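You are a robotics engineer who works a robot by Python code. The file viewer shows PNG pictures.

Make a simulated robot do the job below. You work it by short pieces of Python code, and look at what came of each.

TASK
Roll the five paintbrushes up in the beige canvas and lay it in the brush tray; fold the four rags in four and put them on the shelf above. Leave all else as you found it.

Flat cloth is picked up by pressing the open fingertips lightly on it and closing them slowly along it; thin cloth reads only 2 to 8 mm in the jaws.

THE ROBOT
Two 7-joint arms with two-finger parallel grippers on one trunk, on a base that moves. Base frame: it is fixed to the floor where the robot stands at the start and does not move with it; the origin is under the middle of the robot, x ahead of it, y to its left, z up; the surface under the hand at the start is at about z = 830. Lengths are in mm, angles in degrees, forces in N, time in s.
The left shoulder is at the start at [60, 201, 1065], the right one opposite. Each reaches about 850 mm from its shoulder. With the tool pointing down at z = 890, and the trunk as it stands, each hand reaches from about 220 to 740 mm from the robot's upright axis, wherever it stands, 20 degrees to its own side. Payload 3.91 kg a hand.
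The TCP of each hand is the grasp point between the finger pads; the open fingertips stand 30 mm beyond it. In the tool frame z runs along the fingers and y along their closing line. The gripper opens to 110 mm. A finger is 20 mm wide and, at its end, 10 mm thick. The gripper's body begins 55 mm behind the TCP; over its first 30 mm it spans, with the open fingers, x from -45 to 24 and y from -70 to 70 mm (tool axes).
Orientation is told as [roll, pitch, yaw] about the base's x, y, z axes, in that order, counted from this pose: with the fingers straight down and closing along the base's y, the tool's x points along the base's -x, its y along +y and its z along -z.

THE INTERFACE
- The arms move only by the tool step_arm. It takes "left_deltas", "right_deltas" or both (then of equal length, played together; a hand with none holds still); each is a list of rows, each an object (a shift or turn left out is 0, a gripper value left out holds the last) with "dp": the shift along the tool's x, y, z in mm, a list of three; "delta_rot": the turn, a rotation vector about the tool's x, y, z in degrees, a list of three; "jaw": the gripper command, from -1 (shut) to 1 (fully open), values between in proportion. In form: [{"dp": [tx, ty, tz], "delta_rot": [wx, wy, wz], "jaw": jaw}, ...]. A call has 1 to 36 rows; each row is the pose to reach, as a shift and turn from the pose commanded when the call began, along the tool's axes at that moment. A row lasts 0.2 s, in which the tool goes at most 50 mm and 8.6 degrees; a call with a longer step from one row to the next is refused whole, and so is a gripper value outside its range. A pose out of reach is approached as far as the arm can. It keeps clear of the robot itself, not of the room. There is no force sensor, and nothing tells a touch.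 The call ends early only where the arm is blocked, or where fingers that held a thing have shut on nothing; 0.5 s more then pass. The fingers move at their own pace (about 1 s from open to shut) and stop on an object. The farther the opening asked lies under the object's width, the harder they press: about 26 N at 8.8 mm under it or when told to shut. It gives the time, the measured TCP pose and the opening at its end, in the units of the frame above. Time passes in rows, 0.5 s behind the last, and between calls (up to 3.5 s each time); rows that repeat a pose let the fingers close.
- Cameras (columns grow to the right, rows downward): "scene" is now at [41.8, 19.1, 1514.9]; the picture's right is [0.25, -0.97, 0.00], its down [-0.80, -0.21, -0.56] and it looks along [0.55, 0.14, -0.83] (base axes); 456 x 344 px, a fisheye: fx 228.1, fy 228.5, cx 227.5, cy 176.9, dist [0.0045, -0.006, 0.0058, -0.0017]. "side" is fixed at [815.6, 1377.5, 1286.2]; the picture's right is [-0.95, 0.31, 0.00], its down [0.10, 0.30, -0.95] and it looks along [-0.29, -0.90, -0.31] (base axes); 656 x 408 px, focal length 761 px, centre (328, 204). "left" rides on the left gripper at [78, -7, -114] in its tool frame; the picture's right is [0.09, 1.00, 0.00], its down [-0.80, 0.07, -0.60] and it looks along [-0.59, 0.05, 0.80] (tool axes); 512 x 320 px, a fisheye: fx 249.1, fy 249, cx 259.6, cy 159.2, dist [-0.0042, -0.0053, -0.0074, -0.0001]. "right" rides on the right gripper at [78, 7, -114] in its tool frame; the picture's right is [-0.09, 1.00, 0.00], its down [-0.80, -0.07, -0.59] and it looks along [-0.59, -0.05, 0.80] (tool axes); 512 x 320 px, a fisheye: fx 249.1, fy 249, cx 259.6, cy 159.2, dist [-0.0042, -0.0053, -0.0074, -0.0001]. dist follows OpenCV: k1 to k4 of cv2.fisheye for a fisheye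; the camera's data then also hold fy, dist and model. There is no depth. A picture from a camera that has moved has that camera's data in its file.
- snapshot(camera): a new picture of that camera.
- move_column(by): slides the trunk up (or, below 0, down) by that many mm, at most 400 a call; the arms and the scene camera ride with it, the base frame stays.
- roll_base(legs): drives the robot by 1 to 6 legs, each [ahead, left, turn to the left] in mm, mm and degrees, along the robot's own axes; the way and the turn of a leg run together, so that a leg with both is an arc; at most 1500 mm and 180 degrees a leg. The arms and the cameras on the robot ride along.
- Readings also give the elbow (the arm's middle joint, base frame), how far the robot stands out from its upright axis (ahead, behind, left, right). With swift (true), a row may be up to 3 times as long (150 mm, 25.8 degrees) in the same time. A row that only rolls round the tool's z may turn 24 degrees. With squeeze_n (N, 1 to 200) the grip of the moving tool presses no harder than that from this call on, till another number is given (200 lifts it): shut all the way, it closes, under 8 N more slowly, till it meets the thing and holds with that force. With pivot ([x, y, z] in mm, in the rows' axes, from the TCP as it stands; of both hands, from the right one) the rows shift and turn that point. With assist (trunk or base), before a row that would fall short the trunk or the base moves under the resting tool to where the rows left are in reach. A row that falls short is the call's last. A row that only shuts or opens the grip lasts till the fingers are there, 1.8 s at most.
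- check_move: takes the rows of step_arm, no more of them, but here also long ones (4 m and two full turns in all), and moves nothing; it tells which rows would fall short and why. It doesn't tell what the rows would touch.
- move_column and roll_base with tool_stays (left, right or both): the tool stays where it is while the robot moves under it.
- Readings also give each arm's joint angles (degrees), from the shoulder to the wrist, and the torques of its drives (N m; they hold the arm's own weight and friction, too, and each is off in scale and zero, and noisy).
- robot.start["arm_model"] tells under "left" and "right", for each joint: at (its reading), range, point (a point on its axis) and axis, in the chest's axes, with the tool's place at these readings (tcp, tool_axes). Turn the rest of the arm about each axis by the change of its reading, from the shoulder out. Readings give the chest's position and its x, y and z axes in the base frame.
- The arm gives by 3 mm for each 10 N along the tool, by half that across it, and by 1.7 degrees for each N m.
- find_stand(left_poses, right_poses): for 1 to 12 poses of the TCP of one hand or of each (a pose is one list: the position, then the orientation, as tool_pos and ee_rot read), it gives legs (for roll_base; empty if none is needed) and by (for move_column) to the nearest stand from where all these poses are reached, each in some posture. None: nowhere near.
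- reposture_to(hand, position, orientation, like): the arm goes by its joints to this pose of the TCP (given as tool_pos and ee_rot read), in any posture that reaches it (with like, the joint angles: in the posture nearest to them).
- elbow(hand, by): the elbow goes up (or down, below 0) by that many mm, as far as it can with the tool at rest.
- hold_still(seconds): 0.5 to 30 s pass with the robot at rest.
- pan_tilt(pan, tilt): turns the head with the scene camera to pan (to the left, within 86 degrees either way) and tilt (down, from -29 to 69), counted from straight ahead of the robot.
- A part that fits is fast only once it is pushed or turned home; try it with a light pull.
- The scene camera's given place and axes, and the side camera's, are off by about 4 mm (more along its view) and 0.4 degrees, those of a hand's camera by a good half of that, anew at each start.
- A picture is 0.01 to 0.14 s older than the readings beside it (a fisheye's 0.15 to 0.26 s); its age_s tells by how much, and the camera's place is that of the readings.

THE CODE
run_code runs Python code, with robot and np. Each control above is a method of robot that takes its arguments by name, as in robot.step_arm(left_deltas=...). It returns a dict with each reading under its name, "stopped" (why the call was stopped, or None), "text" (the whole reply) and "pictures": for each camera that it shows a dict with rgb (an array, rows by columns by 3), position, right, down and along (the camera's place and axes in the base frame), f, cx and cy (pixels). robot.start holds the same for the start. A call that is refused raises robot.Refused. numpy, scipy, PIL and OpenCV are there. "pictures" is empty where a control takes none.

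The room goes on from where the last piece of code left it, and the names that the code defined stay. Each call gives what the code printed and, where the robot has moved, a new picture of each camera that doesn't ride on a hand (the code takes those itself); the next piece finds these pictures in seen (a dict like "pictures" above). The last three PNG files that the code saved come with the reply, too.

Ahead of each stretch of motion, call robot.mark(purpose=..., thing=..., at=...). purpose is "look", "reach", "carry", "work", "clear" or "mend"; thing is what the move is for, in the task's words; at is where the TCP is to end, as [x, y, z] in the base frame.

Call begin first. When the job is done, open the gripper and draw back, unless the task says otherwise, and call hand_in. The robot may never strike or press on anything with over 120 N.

Request:
begin()

```text
The code runs in /workdir/runs/start0.
clock: 0.0
left_tool_pos: [318.6, 355.7, 1036.9]
left_ee_rot: [-0.1, 0.1, 0.0]
left_finger_gap: 110.0
left_joint angles: [16.6, -3.1, -1.3, 115.3, -21.5, 63.2, -8.9]
left_joint torques: [-1.2, -6.41, 1.28, -4.98, -0.02, -0.02, -0.02]
left_elbow: [42.0, 312.0, 1384.0]
right_tool_pos: [375.9, -14.0, 1045.6]
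right_ee_rot: [-0.1, 0.2, 0.1]
right_finger_gap: 110.0
right_joint angles: [-36.5, 26.3, 0.9, 101.7, -17.8, 65.7, 46.6]
right_joint torques: [-3.16, -8.39, 0.88, -6.02, -0.07, -0.01, 0.04]
right_elbow: [180.0, -222.0, 1380.0]
trunk travel left (down, up): [-509.0, 81.0]
robot x, y, heading: [-1.8, -3.7, -0.1]
stands out: [430.0, 290.0, 430.0, 300.0]
chest position: [1.3, 0.8, 1064.5]
chest axes: [[1.0, 0.0, -0.0012], [0.0, 1.0, -0.0007], [0.0012, 0.0007, 1.0]]
head pan, tilt: [14.4, 55.5]
at 0 s; pictures: scene, side
```

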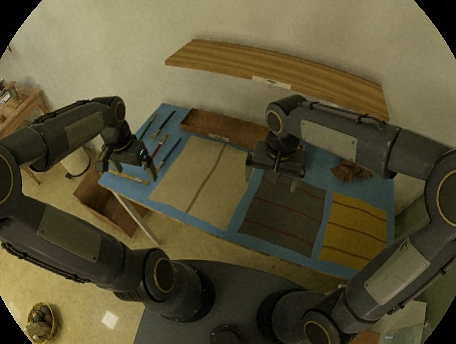

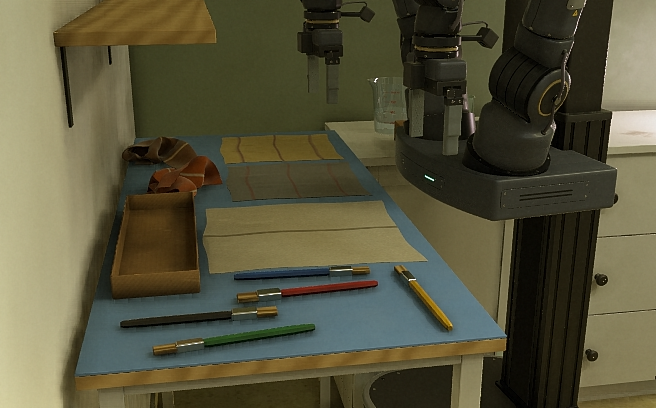

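```python
from PIL import Image
import cv2, json
print(robot.start.keys())
print({k:v for k,v in robot.start.items() if k not in('pictures','text')})
def sv(p,name,s=2,crop=None):
    im=p['rgb'] if isinstance(p,dict) else p
    if crop: im=im[crop[1]:crop[3],crop[0]:crop[2]]
    im=cv2.resize(np.ascontiguousarray(im),None,fx=s,fy=s,interpolation=cv2.INTER_CUBIC)
    Image.fromarray(im).save(name)
P0=robot.start['pictures']
print({k:{a:b for a,b in v.items() if a!='rgb'} for k,v in P0.items()})
sv(P0['scene'],'a.png',3);sv(P0['side'],'b.png',2)
```

```text
dict_keys(['stopped', 'text', 'clock', 'left_tool_pos', 'left_ee_rot', 'left_finger_gap', 'left_joint angles', 'left_joint torques', 'left_elbow', 'right_tool_pos', 'right_ee_rot', 'right_finger_gap', 'right_joint angles', 'right_joint torques', 'right_elbow', 'trunk travel left (down, up)', 'robot x, y, heading', 'stands out', 'chest position', 'chest axes', 'head pan, tilt', 'pictures', 'arm_model'])
{'stopped': None, 'clock': 0.0, 'left_tool_pos': [318.6, 355.7, 1036.9], 'left_ee_rot': [-0.1, 0.1, 0.0], 'left_finger_gap': 110.0, 'left_joint angles': [16.6, -3.1, -1.3, 115.3, -21.5, 63.2, -8.9], 'left_joint torques': [-1.2, -6.41, 1.28, -4.98, -0.02, -0.02, -0.02], 'left_elbow': [42.0, 312.0, 1384.0], 'right_tool_pos': [375.9, -14.0, 1045.6], 'right_ee_rot': [-0.1, 0.2, 0.1], 'right_finger_gap': 110.0, 'right_joint angles': [-36.5, 26.3, 0.9, 101.7, -17.8, 65.7, 46.6], 'right_joint torques': [-3.16, -8.39, 0.88, -6.02, -0.07, -0.01, 0.04], 'right_elbow': [180.0, -222.0, 1380.0], 'trunk travel left (down, up)': [-509.0, 81.0], 'robot x, y, heading': [-1.8, -3.7, -0.1], 'stands out': [430.0, 290.0, 430.0, 300.0], 'chest position': [1.3, 0.8, 1064.5], 'chest axes': [[1.0, 0.0, -0.0012], [0.0, 1.0, -0.0007], [0.0012, 0.0007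, 1.0]], 'head pan, tilt': [14.4, 55.5], 'arm_model': {'left': {'at': [16.62, -3.14, -1.25, 115.27, -21.52, 63.17, -8.85], 'range': [[-129.0, 129.0], [-84.0, 118.0], [-147.0, 147.0], [2.0, 152.0], [-164.0, 164.0], [-115.0, 115.0], [-172.0, 172.0]], 'point': [[58.9, 145.6, -150.8], [58.7, 200.6, 0.4], [53.3, 233.8, 96.1], [40.6, 311.2, 319.3], [128.7, 324.9, 274.4], [315.9, 354.1, 178.9], [316.0, 354.2, 108.9]], 'axis': [[-0.0011, 0.3422, 0.9396], [-0.2856, 0.9004, -0.3283], [0.0536, -0.327, -0.9435], [-0.3064, 0.8939, -0.3272], [-0.8823, -0.1377, 0.4501], [-0.154, 0.9881, 0.0004], [-0.0012, -0.0005, 1.0]], 'slides': [False, False, False, False, False, False, False], 'tcp': [316.1, 354.2, -26.1], 'tool_axes': [[-1.0, -0.0001, -0.0012], [-0.0001, 1.0, 0.0006], [0.0012, 0.0005, -1.0]]}, 'right': {'at': [-36.51, 26.26, 0.93, 101.68, -17.79, 65.73, 46.62], 'range': [[-129.0, 129.0], [-84.0, 118.0], [-147.0, 147.0], [2.0, 152.0], [-164.0, 164.0], [-115.0, 115.0], [-172.0, 172.0]], 'point': [[58.9, -146.9, -151.0], [58.7, -202.2, 0.1], [94.7, -208.3, 94.8], [178.5, -222.7, 315.5], [240.9, -156.5, 274.5], [373.5, -15.6, 187.3], [373.4, -15.6, 117.3]], 'axis': [[0.0011, 0.3436, -0.9391], [-0.5953, 0.7548, 0.2754], [0.3545, -0.0608, 0.9331], [-0.607, 0.7441, 0.2792], [0.6248, 0.6639, -0.4111], [-0.7281, 0.6855, 0.0006], [-0.0005, 0.0004, -1.0]], 'slides': [False, False, False, False, False, False, False], 'tcp': [373.4, -15.5, -17.7], 'tool_axes': [[-1.0, -0.0017, 0.0005], [-0.0017, 1.0, 0.0004], [-0.0005, 0.0004, -1.0]]}}}
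{'scene': {'position': array([  41.8,   19.1, 1514.9]), 'right': array([ 2.487e-01, -9.686e-01,  4.000e-04]), 'down': array([-0.7993, -0.2055, -0.5647]), 'along': array([ 0.547 ,  0.1401, -0.8253]), 'f': 228.1, 'cx': 227.5, 'cy': 176.9, 'fy': 228.5, 'dist': array([ 0.0045, -0.006 ,  0.0058, -0.0017]), 'model': 'fisheye', 'age_s': 0.168}, 'right': {'position': array([ 298.5,   -7.5, 1160.1]), 'right': array([ 0.0861,  0.9963, -0.0013]), 'down': array([ 0.8028, -0.0686,  0.5923]), 'along': array([ 0.59  , -0.052 , -0.8058]), 'f': 249.1, 'cx': 259.6, 'cy': 159.2, 'fy': 249.0, 'dist': array([-0.0042, -0.0053, -0.0074, -0.0001]), 'model': 'fisheye', 'age_s': 0.169}, 'left': {'position': array([ 240.9,  348.8, 1151.4]), 'right': array([-8.830e-02,  9.961e-01, -7.000e-04]), 'down': array([0.8018, 0.0715, 0.5934]), 'along': array([ 0.591 ,  0.0518, -0.805 ]), 'f': 249.1, 'cx': 259.6, 'cy': 159.2, 'fy': 249.0, 'dist': array([-0.0042, -0.0053, -0.0074, -0.0001]), 'model': 'fisheye', 'age_s': 0.217}, 'side': {'position': array([ 815.6, 1377.5, 1286.2]), 'right': array([-0.9514,  0.3078,  0.    ]), 'down': array([ 0.0963,  0.2976, -0.9498]), 'along': array([-0.2924, -0.9037, -0.3128]), 'f': 761.3, 'cx': 328.0, 'cy': 204.0, 'age_s': 0.02}}
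at 0 s; pictures: a.png, b.png
```

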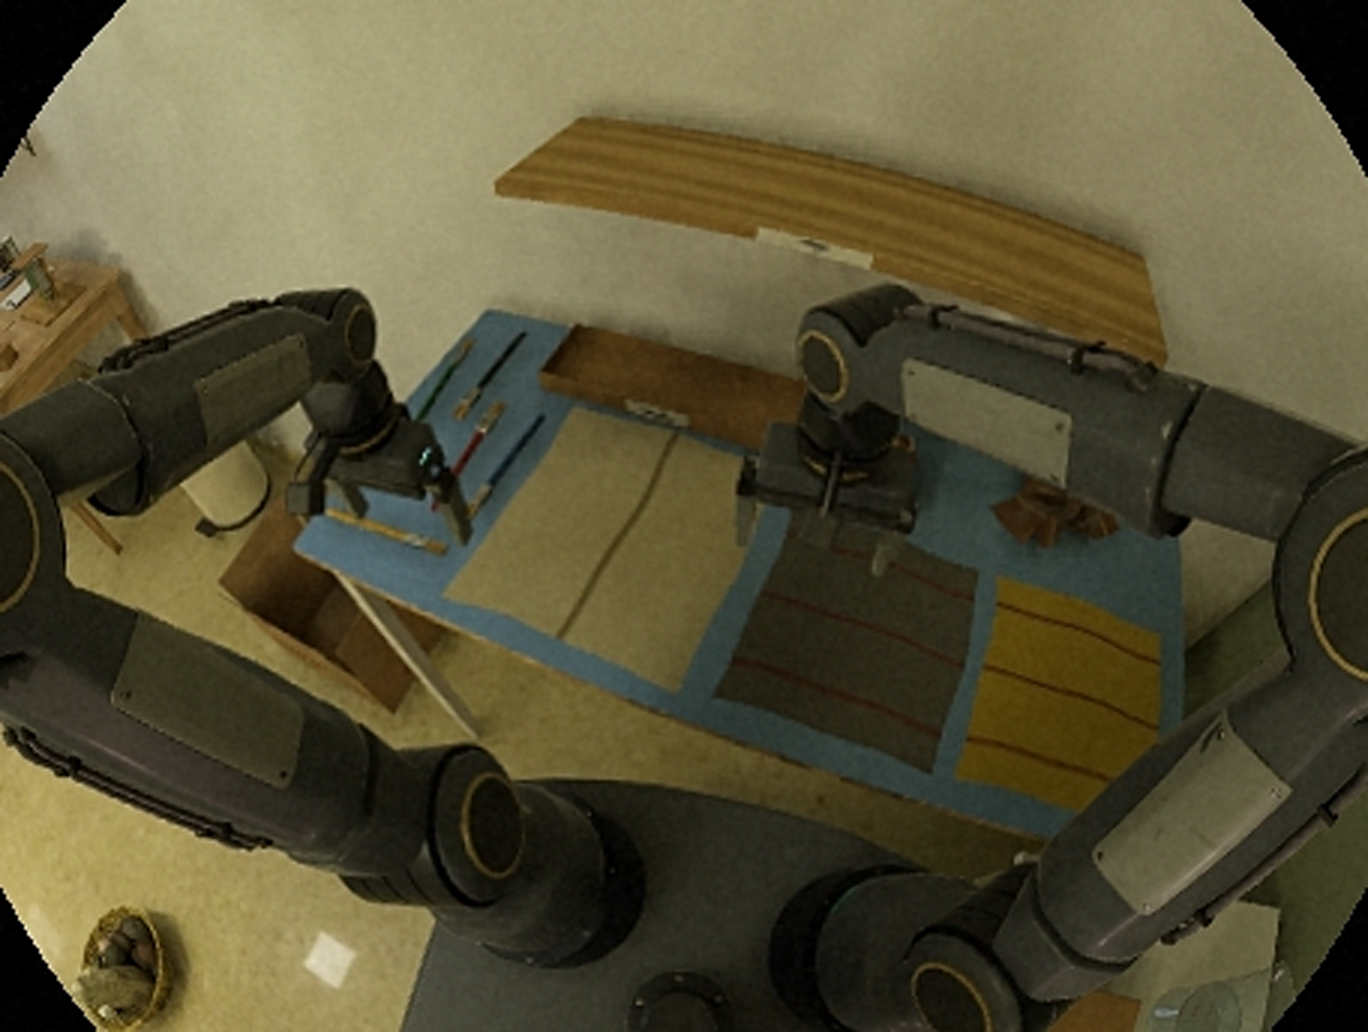

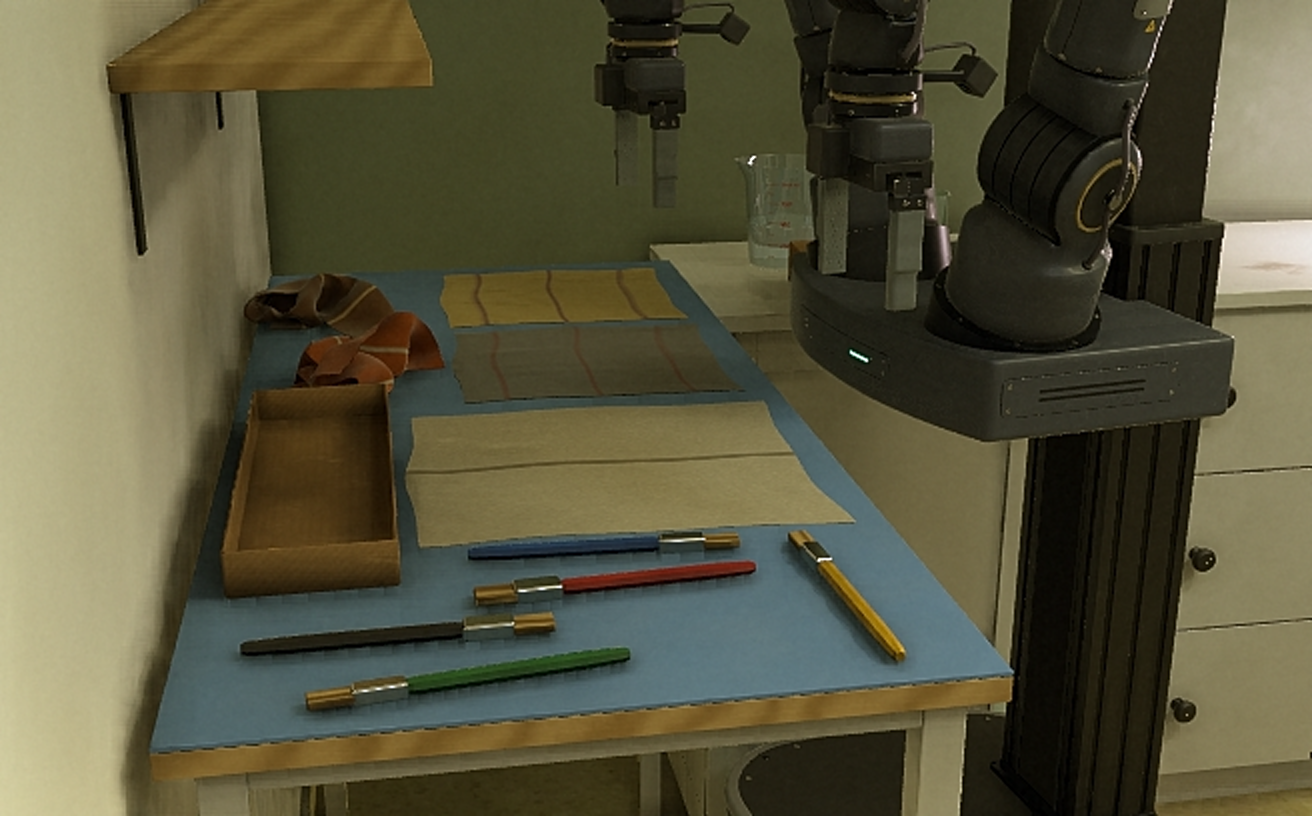

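```python
def ray(p,u,v):
    x=(u-p['cx'])/p['f']; y=(v-p['cy'])/p.get('fy',p['f'])
    if p.get('model')=='fisheye':
        rd=np.hypot(x,y); th=rd;k=p['dist']
        for _ in range(20): th=rd/(1+k[0]*th**2+k[1]*th**4+k[2]*th**6+k[3]*th**8)
        s=np.sin(th)/max(rd,1e-9); d=np.array([x*s,y*s,np.cos(th)])
    else: d=np.array([x,y,1.]);d/=np.linalg.norm(d)
    return d[0]*np.array(p['right'])+d[1]*np.array(p['down'])+d[2]*np.array(p['along'])
def onz(p,u,v,z):
    d=ray(p,u,v);o=np.array(p['position']);return o+d*(z-o[2])/d[2]
def proj(p,X):
    X=np.asarray(X,float)-np.array(p['position'])
    x=X@np.array(p['right']);y=X@np.array(p['down']);z=X@np.array(p['along'])
    if p.get('model')=='fisheye':
        r=np.hypot(x,y);th=np.arctan2(r,z);k=p['dist']
        td=th*(1+k[0]*th**2+k[1]*th**4+k[2]*th**6+k[3]*th**8);s=td/np.maximum(r,1e-9)
        return np.stack([p['cx']+p['f']*x*s,p['cy']+p['fy']*y*s],-1)
    z=np.where(z>1,z,1e-3)
    return np.stack([p['cx']+p['f']*x/z,p['cy']+p['f']*y/z],-1)
def tri(*obs):
    A=np.zeros((3,3));b=np.zeros(3)
    for p,u,v in obs:
        d=ray(p,u,v);M=np.eye(3)-np.outer(d,d);A+=M;b+=M@np.array(p['position'])
    X=np.linalg.solve(A,b)
    return X.round(1),[np.round(proj(p,X)-[u,v],1).tolist() for p,u,v in obs]
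def top(p,name,z=830,xr=(200,850),yr=(-750,750),s=1.0,g=50,gain=1.3,pts=()):
    W=int((yr[1]-yr[0])*s);H=int((xr[1]-xr[0])*s)
    ys=yr[1]-np.arange(W)/s;xs=xr[1]-np.arange(H)/s
    Y,X=np.meshgrid(ys,xs);uv=proj(p,np.stack([X,Y,np.full_like(X,z)],-1)).astype(np.float32)
    im=cv2.remap(np.ascontiguousarray(p['rgb']),uv[...,0],uv[...,1],cv2.INTER_CUBIC)
    im=np.clip(im*gain,0,255).astype(np.uint8); ov=im.copy()
    for x in range(int(np.ceil(xr[0]/g))*g,xr[1]+1,g):
        r=int(round((xr[1]-x)*s));cv2.line(ov,(0,r),(W,r),(255,255,255),1)
    for y in range(int(np.ceil(yr[0]/g))*g,yr[1]+1,g):
        c=int(round((yr[1]-y)*s));cv2.line(ov,(c,0),(c,H),(255,255,255),1)
    im=cv2.addWeighted(im,.8,ov,.2,0)
    for x in range(int(np.ceil(xr[0]/g))*g,xr[1]+1,g):
        cv2.putText(im,str(x),(0,int((xr[1]-x)*s)+4),0,.4,(255,255,0),1)
    for y in range(int(np.ceil(yr[0]/g))*g,yr[1]+1,g):
        cv2.putText(im,str(y),(int((yr[1]-y)*s)-14,12),0,.38,(255,255,0),1)
    for q in pts: cv2.circle(im,(int((yr[1]-q[1])*s),int((xr[1]-q[0])*s)),3,(255,0,255),-1)
    if name: Image.fromarray(im).save(name)
    return im
top(P0['scene'],'a.png');top(P0['side'],'b.png')
Image.fromarray(cv2.resize(np.vstack([P0['left']['rgb'],P0['right']['rgb']]),None,fx=2,fy=2,interpolation=cv2.INTER_CUBIC)).save('c.png')
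```

```text
at 0 s; pictures: a.png, b.png, c.png
```

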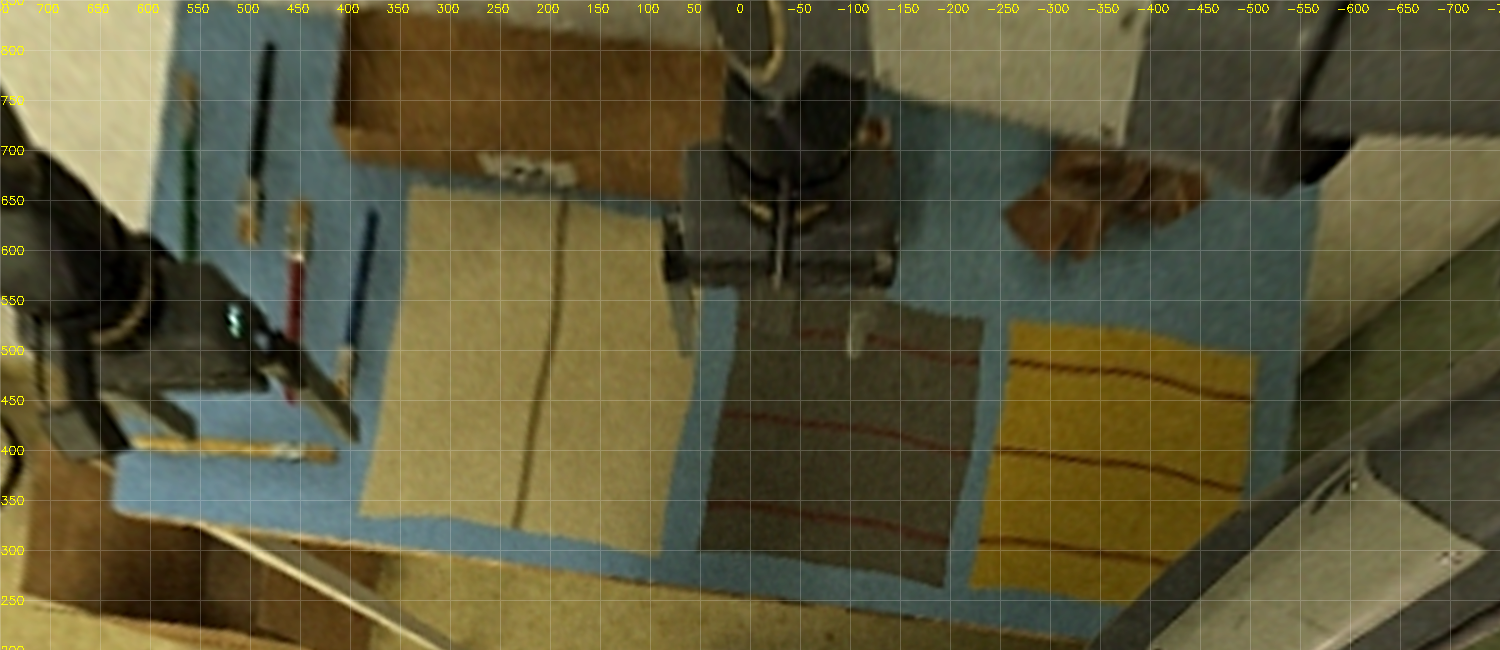

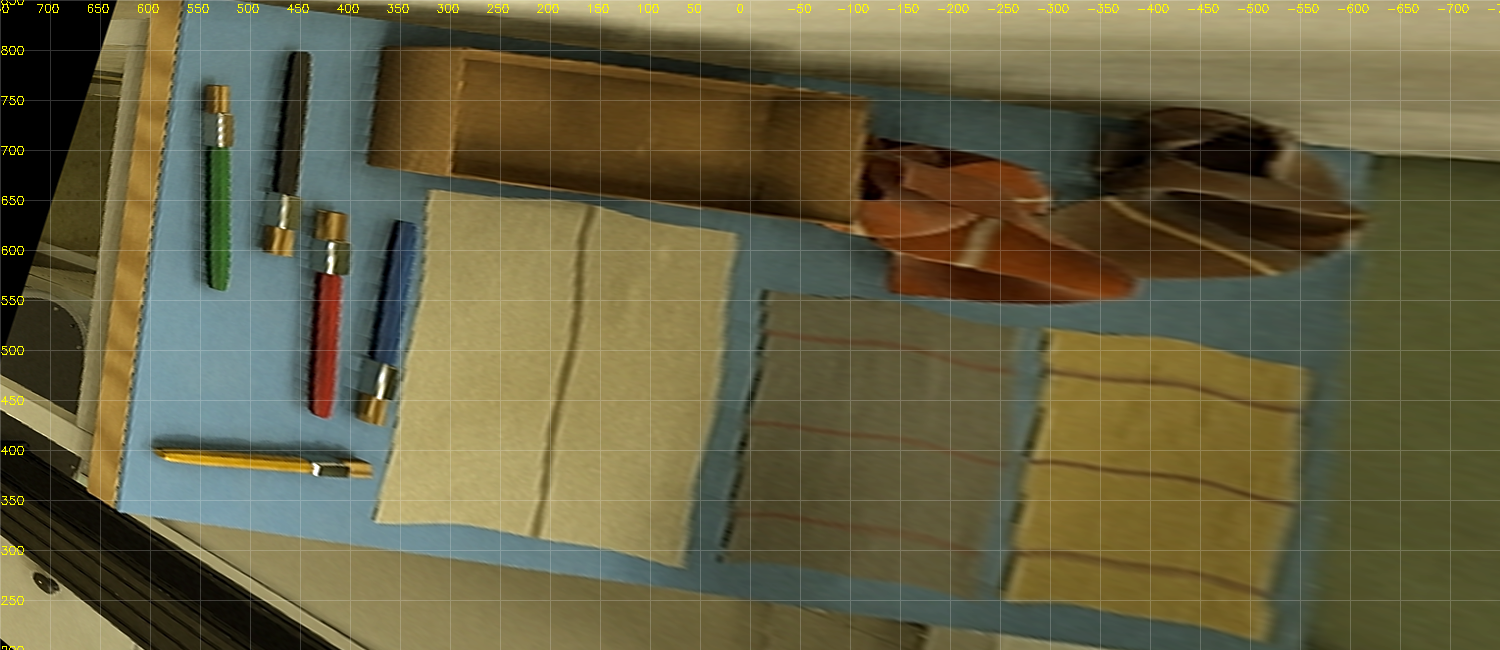

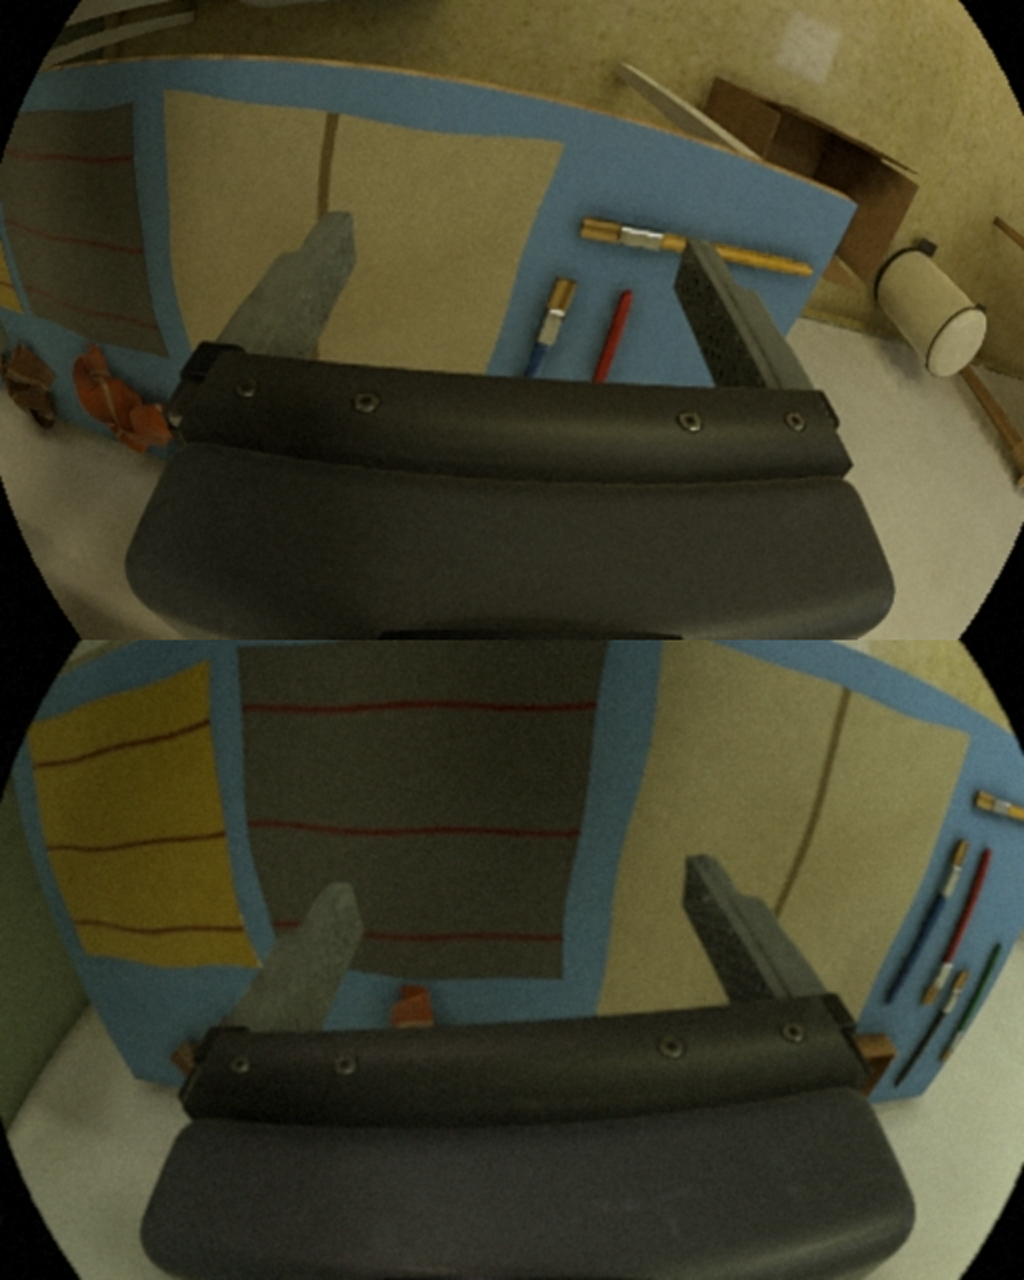

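```python
def o(p,U,V,s,crop=(0,0)): return (p,(U+.5)/s-.5+crop[0],(V+.5)/s-.5+crop[1])
S,D,L,R=P0['scene'],P0['side'],P0['left'],P0['right']
print('canvas NL',tri(o(S,444,596,3),o(D,855,522,2),o(L,565,143,2),o(R,968,94,2)))
print('canvas NL',tri(o(L,565,143,2),o(R,968,94,2)))
print('canvas NR',tri(o(S,679,691,3),o(D,766,402,2),o(L,164,91,2)))
print('canvas FL',tri(o(S,573,408,3),o(D,419,547,2)))
print('grey FL',tri(o(L,167,356,2),o(D,463,403,2),o(R,563,337,2)))
print('yellow FL',tri(o(S,999,576,3),o(D,450,327,2),o(R,259,326,2)))
print('yellow NL',tri(o(S,954,779,3),o(D,686,318,2),o(R,209,21,2)))
print('table NL',tri(o(S,293,548,3),o(D,1013,673,2),o(L,856,205,2)))
print('table FL',tri(o(S,487,310,3),o(D,150,752,2)))
print('shelf FL top',tri(o(S,496,181,3),o(D,431,60,2)))
print('shelf FL bot',tri(o(S,496,194,3),o(D,432,85,2)))
print('shelf BL top',tri(o(S,581,117,3),o(D,108,66,2)))
print('tray FL top',tri(o(S,540,373,3),o(D,398,540,2)))
print('tray BL top',tri(o(S,575,325,3),o(D,222,549,2)))
sv(S,'a.png',8,(170,70,310,150));sv(D,'b.png',5,(100,120,260,310))
im=np.vstack([top(L,None,825),top(R,None,825)]);Image.fromarray(im).save('c.png')
```

```text
canvas NL (array([331.8, 384.7, 831.9]), [[0.2, 0.8], [0.5, 0.9], [-1.4, 1.1], [1.5, 1.1]])
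canvas NL (array([331.6, 387.1, 825.4]), [[0.1, -0.2], [-0.0, 0.1]])
canvas NR (array([290.5,  89.8, 836.2]), [[-0.7, 0.9], [-0.9, -0.1], [-0.6, 1.1]])
canvas FL (array([661. , 336.8, 835. ]), [[0.4, -0.6], [1.7, 1.0]])
grey FL (array([561.7,   4.3, 832.1]), [[-0.2, 1.9], [2.1, 1.8], [-1.0, 0.5]])
yellow FL (array([ 525.3, -262.3,  837.2]), [[0.6, -0.2], [1.3, 0.8], [0.7, 1.1]])
yellow NL (array([ 261.6, -218.6,  838. ]), [[0.7, -0.7], [0.9, 0.4], [0.5, -0.6]])
table NL (array([339.3, 632.7, 830. ]), [[0.3, 0.3], [0.3, -0.1], [0.6, 0.7]])
table FL (array([853.7, 569.7, 831.4]), [[0.2, -0.3], [1.4, 0.9]])
shelf FL top (array([ 645.1,  380.2, 1192.2]), [[0.1, -0.2], [0.4, 0.4]])
shelf FL bot (array([ 645.3,  383. , 1176.2]), [[0.1, -0.4], [0.7, 0.8]])
shelf BL top (array([ 841.8,  358.3, 1191.1]), [[0.1, -0.4], [0.9, 1.3]])
tray FL top (array([685. , 393.3, 867.7]), [[0.1, -0.2], [0.8, 0.4]])
tray BL top (array([800.4, 382. , 869.8]), [[0.4, -0.8], [2.3, 1.7]])
at 0 s; pictures: a.png, b.png, c.png
```

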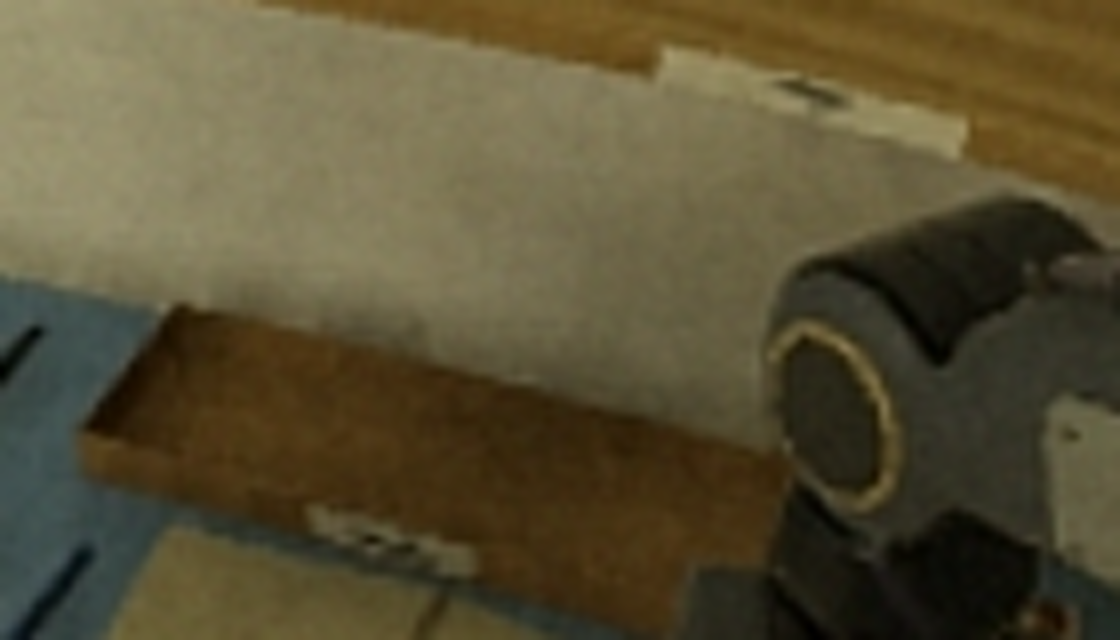

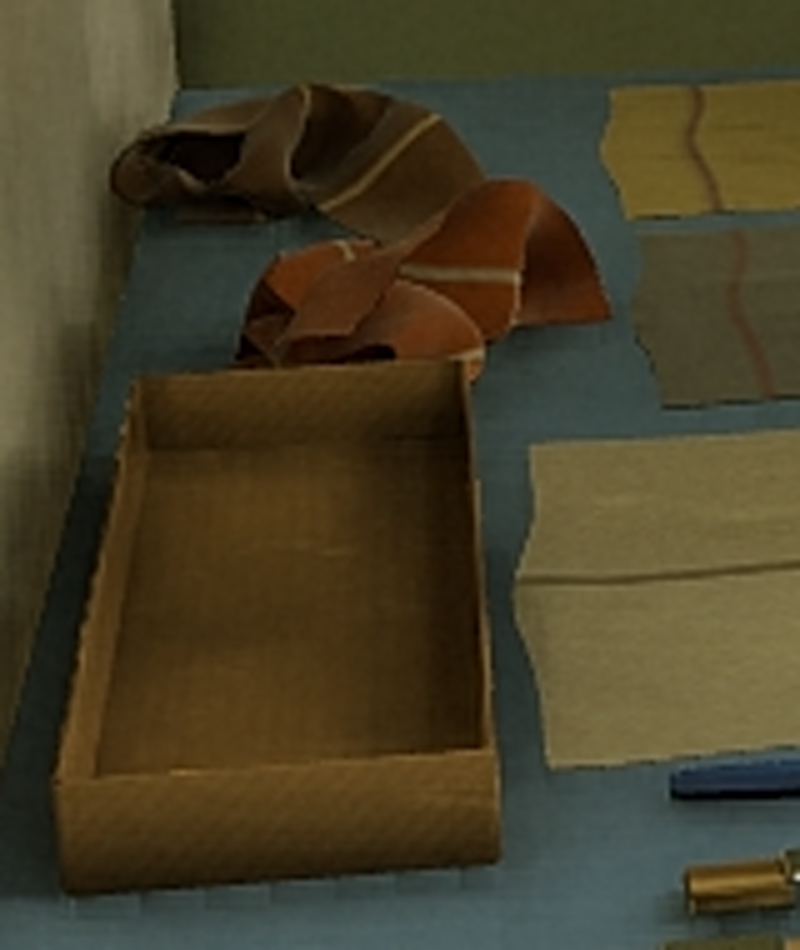

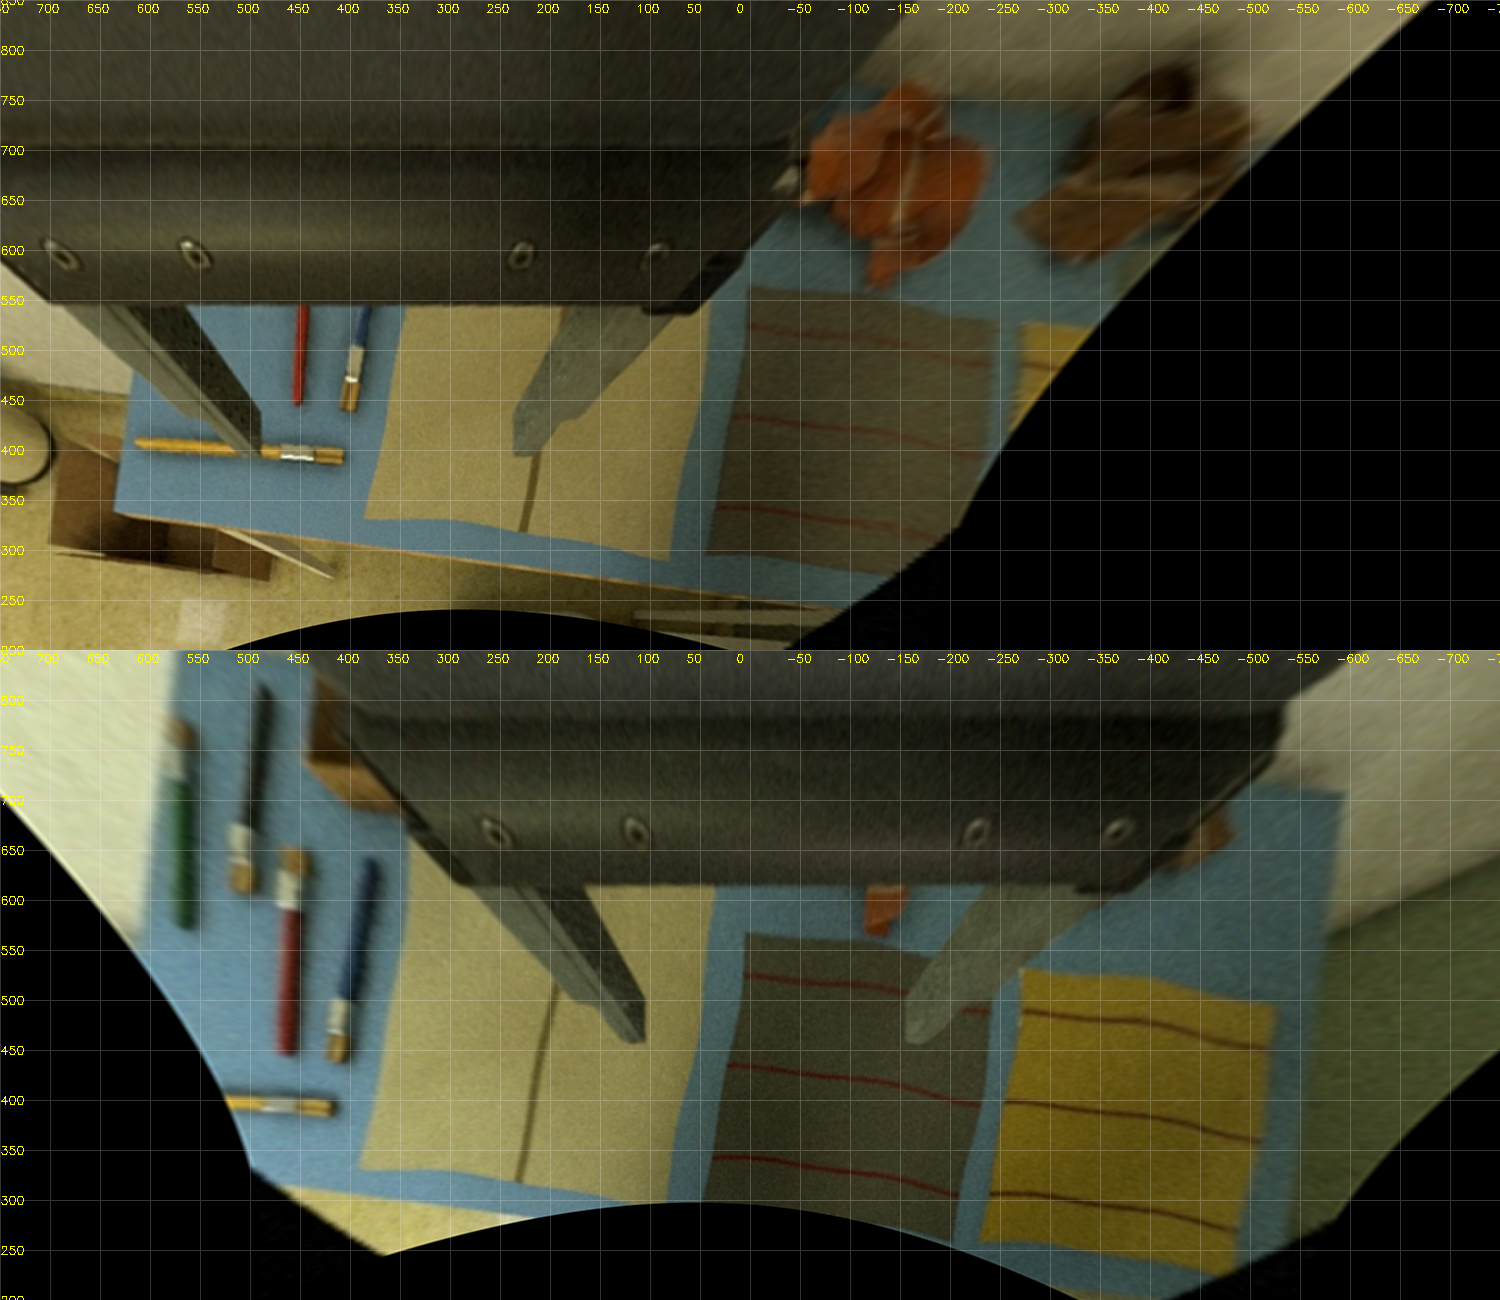

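```python
from scipy.spatial.transform import Rotation as Ro, Slerp
TH=-7.0
RT=Ro.from_euler('z',TH,degrees=True).as_matrix()
B=lambda p: RT@np.asarray(p,float)      # table -> base
T=lambda p: RT.T@np.asarray(p,float)    # base -> table
R0=np.diag([-1.,1,-1])
def ori(yaw=0,lean=0,side=0):
    return Ro.from_euler('y',lean,degrees=True).as_matrix()@Ro.from_euler('x',side,degrees=True).as_matrix()@Ro.from_euler('z',yaw,degrees=True).as_matrix()@R0
def rpy(Rt): return Ro.from_matrix(RT@Rt@R0.T).as_euler('xyz',degrees=True)
def meas(r,h): return T(r[h+'_tool_pos']), RT.T@Ro.from_euler('xyz',r[h+'_ee_rot'],degrees=True).as_matrix()@R0
def tc(p):
    q=dict(p)
    for k in('position','right','down','along'): q[k]=T(p[k])
    return q
def snap(c): return tc(robot.snapshot(camera=c)['pictures'][c])
S,D,L,R=[tc(P0[k]) for k in('scene','side','left','right')]
im=np.vstack([top(S,None,833,(230,830),(-550,720),1.15),top(D,None,838,(230,830),(-550,720),1.15)]);Image.fromarray(im).save('a.png')
top(S,'b.png',0,(-600,1000),(-1200,1600),.45,200)
sv(D,'c.png',5,(110,255,400,365))
print('plat',onz(S,*o(S,600,785,3)[1:],915), tri(o(S,455,790,3),o(D,995,360,2)))
print('counter', onz(D,325,122,830),onz(D,365,160,830), onz(S,*o(S,1280,905,3)[1:],830))
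print(robot.start['text'])
```

```text
plat [142.48284115 143.49715051 915.        ] (array([ 93.3, 261.2, 907.5]), [[3.1, -2.5], [6.6, -0.2]])
counter [ 245.88966328 -627.86235128  830.        ] [ 232.6260493  -198.11351307  830.        ] [ 229.00228999 -681.62718112  830.        ]
clock: 0.0
left_tool_pos: [318.6, 355.7, 1036.9]
left_ee_rot: [-0.1, 0.1, 0.0]
left_finger_gap: 110.0
left_joint angles: [16.6, -3.1, -1.3, 115.3, -21.5, 63.2, -8.9]
left_joint torques: [-1.2, -6.41, 1.28, -4.98, -0.02, -0.02, -0.02]
left_elbow: [42.0, 312.0, 1384.0]
right_tool_pos: [375.9, -14.0, 1045.6]
right_ee_rot: [-0.1, 0.2, 0.1]
right_finger_gap: 110.0
right_joint angles: [-36.5, 26.3, 0.9, 101.7, -17.8, 65.7, 46.6]
right_joint torques: [-3.16, -8.39, 0.88, -6.02, -0.07, -0.01, 0.04]
right_elbow: [180.0, -222.0, 1380.0]
trunk travel left (down, up): [-509.0, 81.0]
robot x, y, heading: [-1.8, -3.7, -0.1]
stands out: [430.0, 290.0, 430.0, 300.0]
chest position: [1.3, 0.8, 1064.5]
chest axes: [[1.0, 0.0, -0.0012], [0.0, 1.0, -0.0007], [0.0012, 0.0007, 1.0]]
head pan, tilt: [14.4, 55.5]
at 0 s; pictures: a.png, b.png, c.png
```

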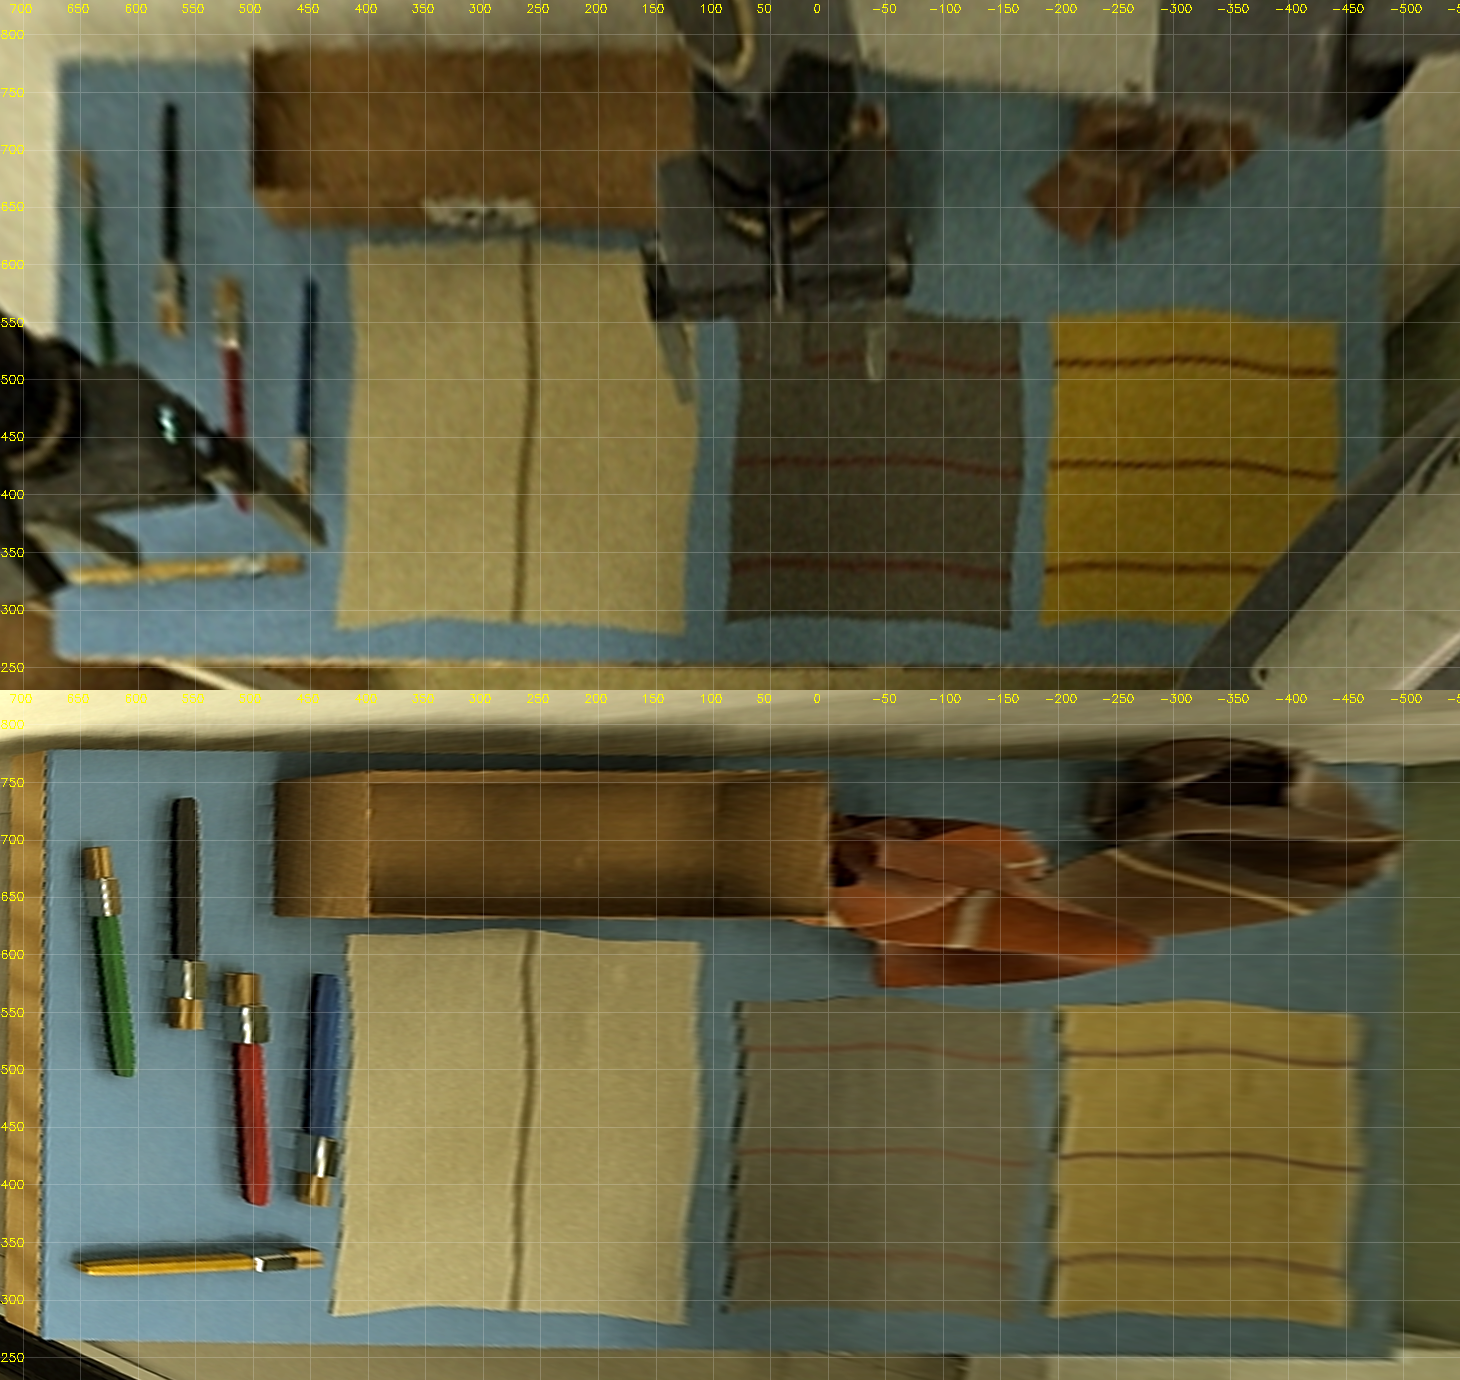

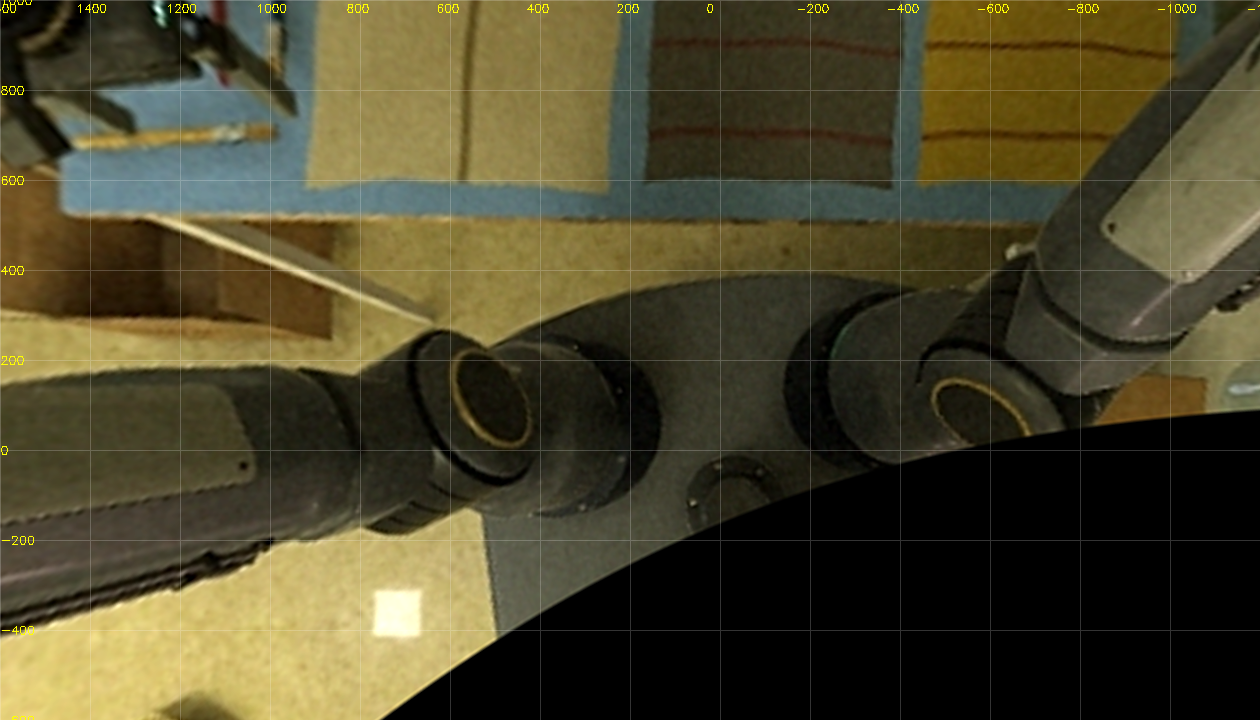

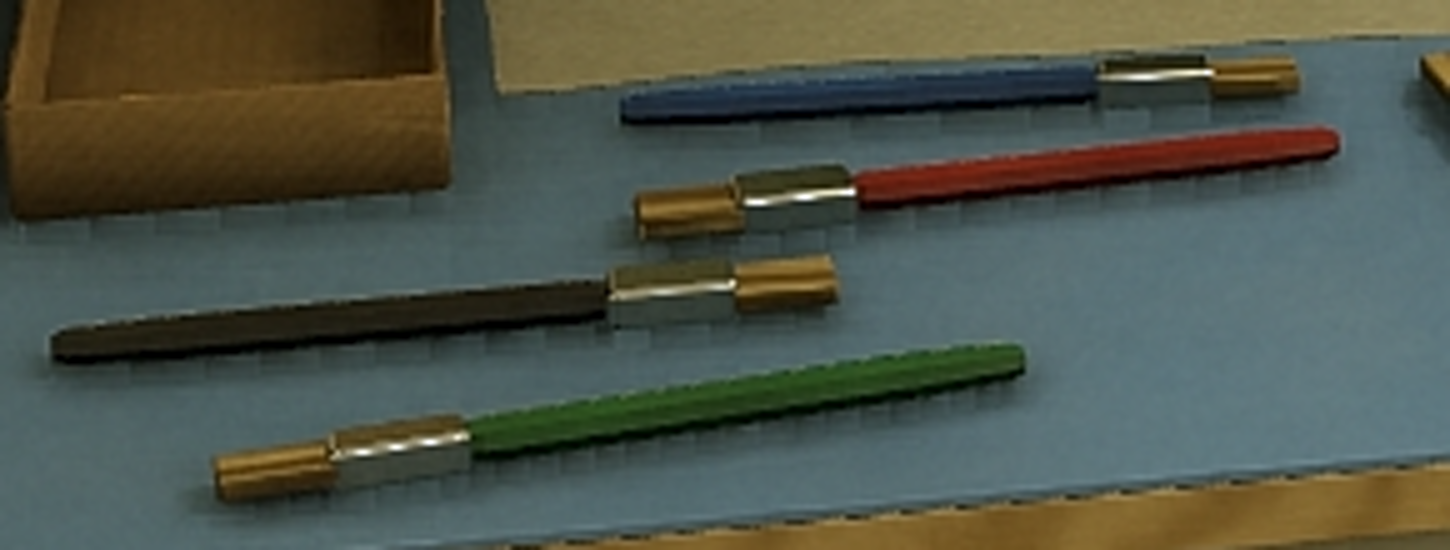

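```python
CMD={};LAST=robot.start
def sync(r,hs=('left','right')):
    for h in hs:
        p,Rm=meas(r,h); CMD[h]=[p,Rm,CMD[h][2] if h in CMD else 110.]
sync(LAST)
def show(r):
    s='t=%.1f stopped=%s'%(r['clock'],r['stopped'])
    for h in('left','right'):
        p,Rm=meas(r,h)
        s+='\n %s p=%s err=%s aerr=%.1f gap=%.1f q=%s el=%s'%(h[0],p.round(1),(p-CMD[h][0]).round(1),np.degrees(Ro.from_matrix(Rm@CMD[h][1].T).magnitude()),r[h+'_finger_gap'],np.round(r[h+'_joint angles']).astype(int).tolist(),T(r[h+'_elbow']).round())
    print(s)
def W(l=None,r=None,v=42,w=7.5,n=0): return dict(left=l,right=r,v=v,w=w,n=n)
def plan(segs,smooth=1.6,start=None):
    st=start or CMD
    hs=[h for h in('left','right') if any(s[h] is not None for s in segs)]
    K={h:[tuple(st[h])] for h in hs};ts=[0.]
    for s in segs:
        c=max(s['n'],1e-3)
        for h in hs:
            a=K[h][-1];b=s[h] or a;b=list(b)+[None]*(3-len(b))
            b=(a[0] if b[0] is None else np.array(b[0],float),a[1] if b[1] is None else b[1],a[2] if b[2] is None else b[2]);K[h].append(b)
            c=max(c,np.linalg.norm(b[0]-a[0])/s['v'],np.degrees(Ro.from_matrix(b[1]@a[1].T).magnitude())/s['w'])
        ts.append(ts[-1]+c)
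    ts=np.array(ts);tot=ts[-1]+smooth;N=max(1,int(np.ceil(tot-1e-6)));out={}
    for h in hs:
        Ps=np.array([k[0] for k in K[h]]);sl=Slerp(ts,Ro.from_matrix([k[1] for k in K[h]]));G=[k[2] for k in K[h]];rows=[]
        for i in range(1,N+1):
            t=np.clip(i*tot/N-np.linspace(0,smooth,17),0,ts[-1])
            p=np.array([np.interp(t,ts,Ps[:,j]).mean() for j in range(3)])
            rows.append((p,sl(t).mean().as_matrix(),float(np.interp(t.mean(),ts,G))))
        out[h]=rows
    return out
def torows(h,rows):
    p0,Rm,_=CMD[h]
    return [dict(dp=(Rm.T@(p-p0)).round(3).tolist(),delta_rot=np.degrees(Ro.from_matrix(Rm.T@Q).as_rotvec()).round(3).tolist(),jaw=float(np.clip(g/55-1,-1,1))) for p,Q,g in rows]
def run(pl,quiet=False,**kw):
    global LAST
    N=len(next(iter(pl.values())));nc=int(np.ceil(N/36));sz=int(np.ceil(N/nc))
    for i in range(0,N,sz):
        r=robot.step_arm(**{h+'_deltas':torows(h,pl[h][i:i+sz]) for h in pl},**kw);LAST=r
        for h in pl: CMD[h]=list(pl[h][i:i+sz][-1])
        bad=r['stopped'] or any(np.linalg.norm(meas(r,h)[0]-CMD[h][0])>12 for h in pl)
        if bad:
            show(r);print(r['text']);raise RuntimeError('move fell short')
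    if not quiet: show(r)
    return r
def go(*segs,smooth=1.6,quiet=False,**kw): return run(plan(segs,smooth),quiet,**kw)
def chk(*segs,smooth=1.6):
    pl=plan(segs,smooth);N=len(next(iter(pl.values())))
    idx=np.unique(np.linspace(0,N-1,min(N,36)).round().astype(int))
    r=robot.check_move(**{h+'_deltas':torows(h,[pl[h][i] for i in idx]) for h in pl});print(N,'rows:',r['text'])
def mark(purpose,thing,at): robot.mark(purpose=purpose,thing=thing,at=[float(x) for x in B(at).round(1)])
def basepose(r):
    x,y,hd=r['robot x, y, heading'];return T([x,y,0])[:2],hd-TH
def base_to(u,w,hd=0,**kw):
    global LAST
    p,h0=basepose(LAST);a=np.radians((h0+hd)/2);d=np.array([u,w])-p
    leg=[float(d[0]*np.cos(a)+d[1]*np.sin(a)),float(-d[0]*np.sin(a)+d[1]*np.cos(a)),float(hd-h0)]
    r=robot.roll_base(legs=[leg],**kw);LAST=r;sync(r);print(basepose(r),r['stopped']);show(r);return r
mark('reach','paintbrushes',[330,640,1037])
r=base_to(10,285)
print(r['text'])
Lp=snap('left');Sp=snap('scene')
top(Lp,'a.png',836,(250,780),(380,720),2);top(Sp,'b.png',834,(230,830),(-550,720),1.15)
```

```text
(array([ 11.20641874, 287.00501072]), 0.40000000000000036) None
t=2.4 stopped=None
 l p=[ 327.5  648.2 1036.4] err=[0. 0. 0.] aerr=0.0 gap=110.0 q=[17, -3, -1, 115, -22, 63, -9] el=[  52.  603. 1384.]
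 r p=[ 387.1  278.9 1045.5] err=[0. 0. 0.] aerr=0.0 gap=110.0 q=[-36, 26, 1, 102, -18, 66, 47] el=[ 193.   70. 1380.]
clock: 2.4
left_tool_pos: [404.1, 603.5, 1036.4]
left_ee_rot: [-0.1, 0.1, -6.7]
left_finger_gap: 110.0
left_joint angles: [16.7, -3.0, -1.3, 115.2, -21.5, 63.2, -8.9]
left_joint torques: [-1.15, -6.91, 1.2, -4.61, 0.04, 0.01, -0.05]
left_elbow: [125.0, 592.0, 1384.0]
right_tool_pos: [418.2, 229.6, 1045.5]
right_ee_rot: [-0.1, 0.2, -6.6]
right_finger_gap: 110.0
right_joint angles: [-36.5, 26.4, 0.9, 101.5, -17.8, 65.8, 46.6]
right_joint torques: [-3.35, -9.25, 1.03, -5.7, -0.12, 0.02, 0.11]
right_elbow: [200.1, 46.0, 1380.0]
trunk travel left (down, up): [-509.0, 81.0]
robot x, y, heading: [46.1, 283.5, -6.6]
stands out: [430.0, 290.0, 430.0, 300.0]
chest position: [47.4, 287.7, 1064.5]
chest axes: [[0.9932, -0.1163, -0.0013], [0.1163, 0.9932, -0.001], [0.0014, 0.0008, 1.0]]
head pan, tilt: [14.4, 55.5]
at 2 s; pictures: scene, side, a.png, b.png
```

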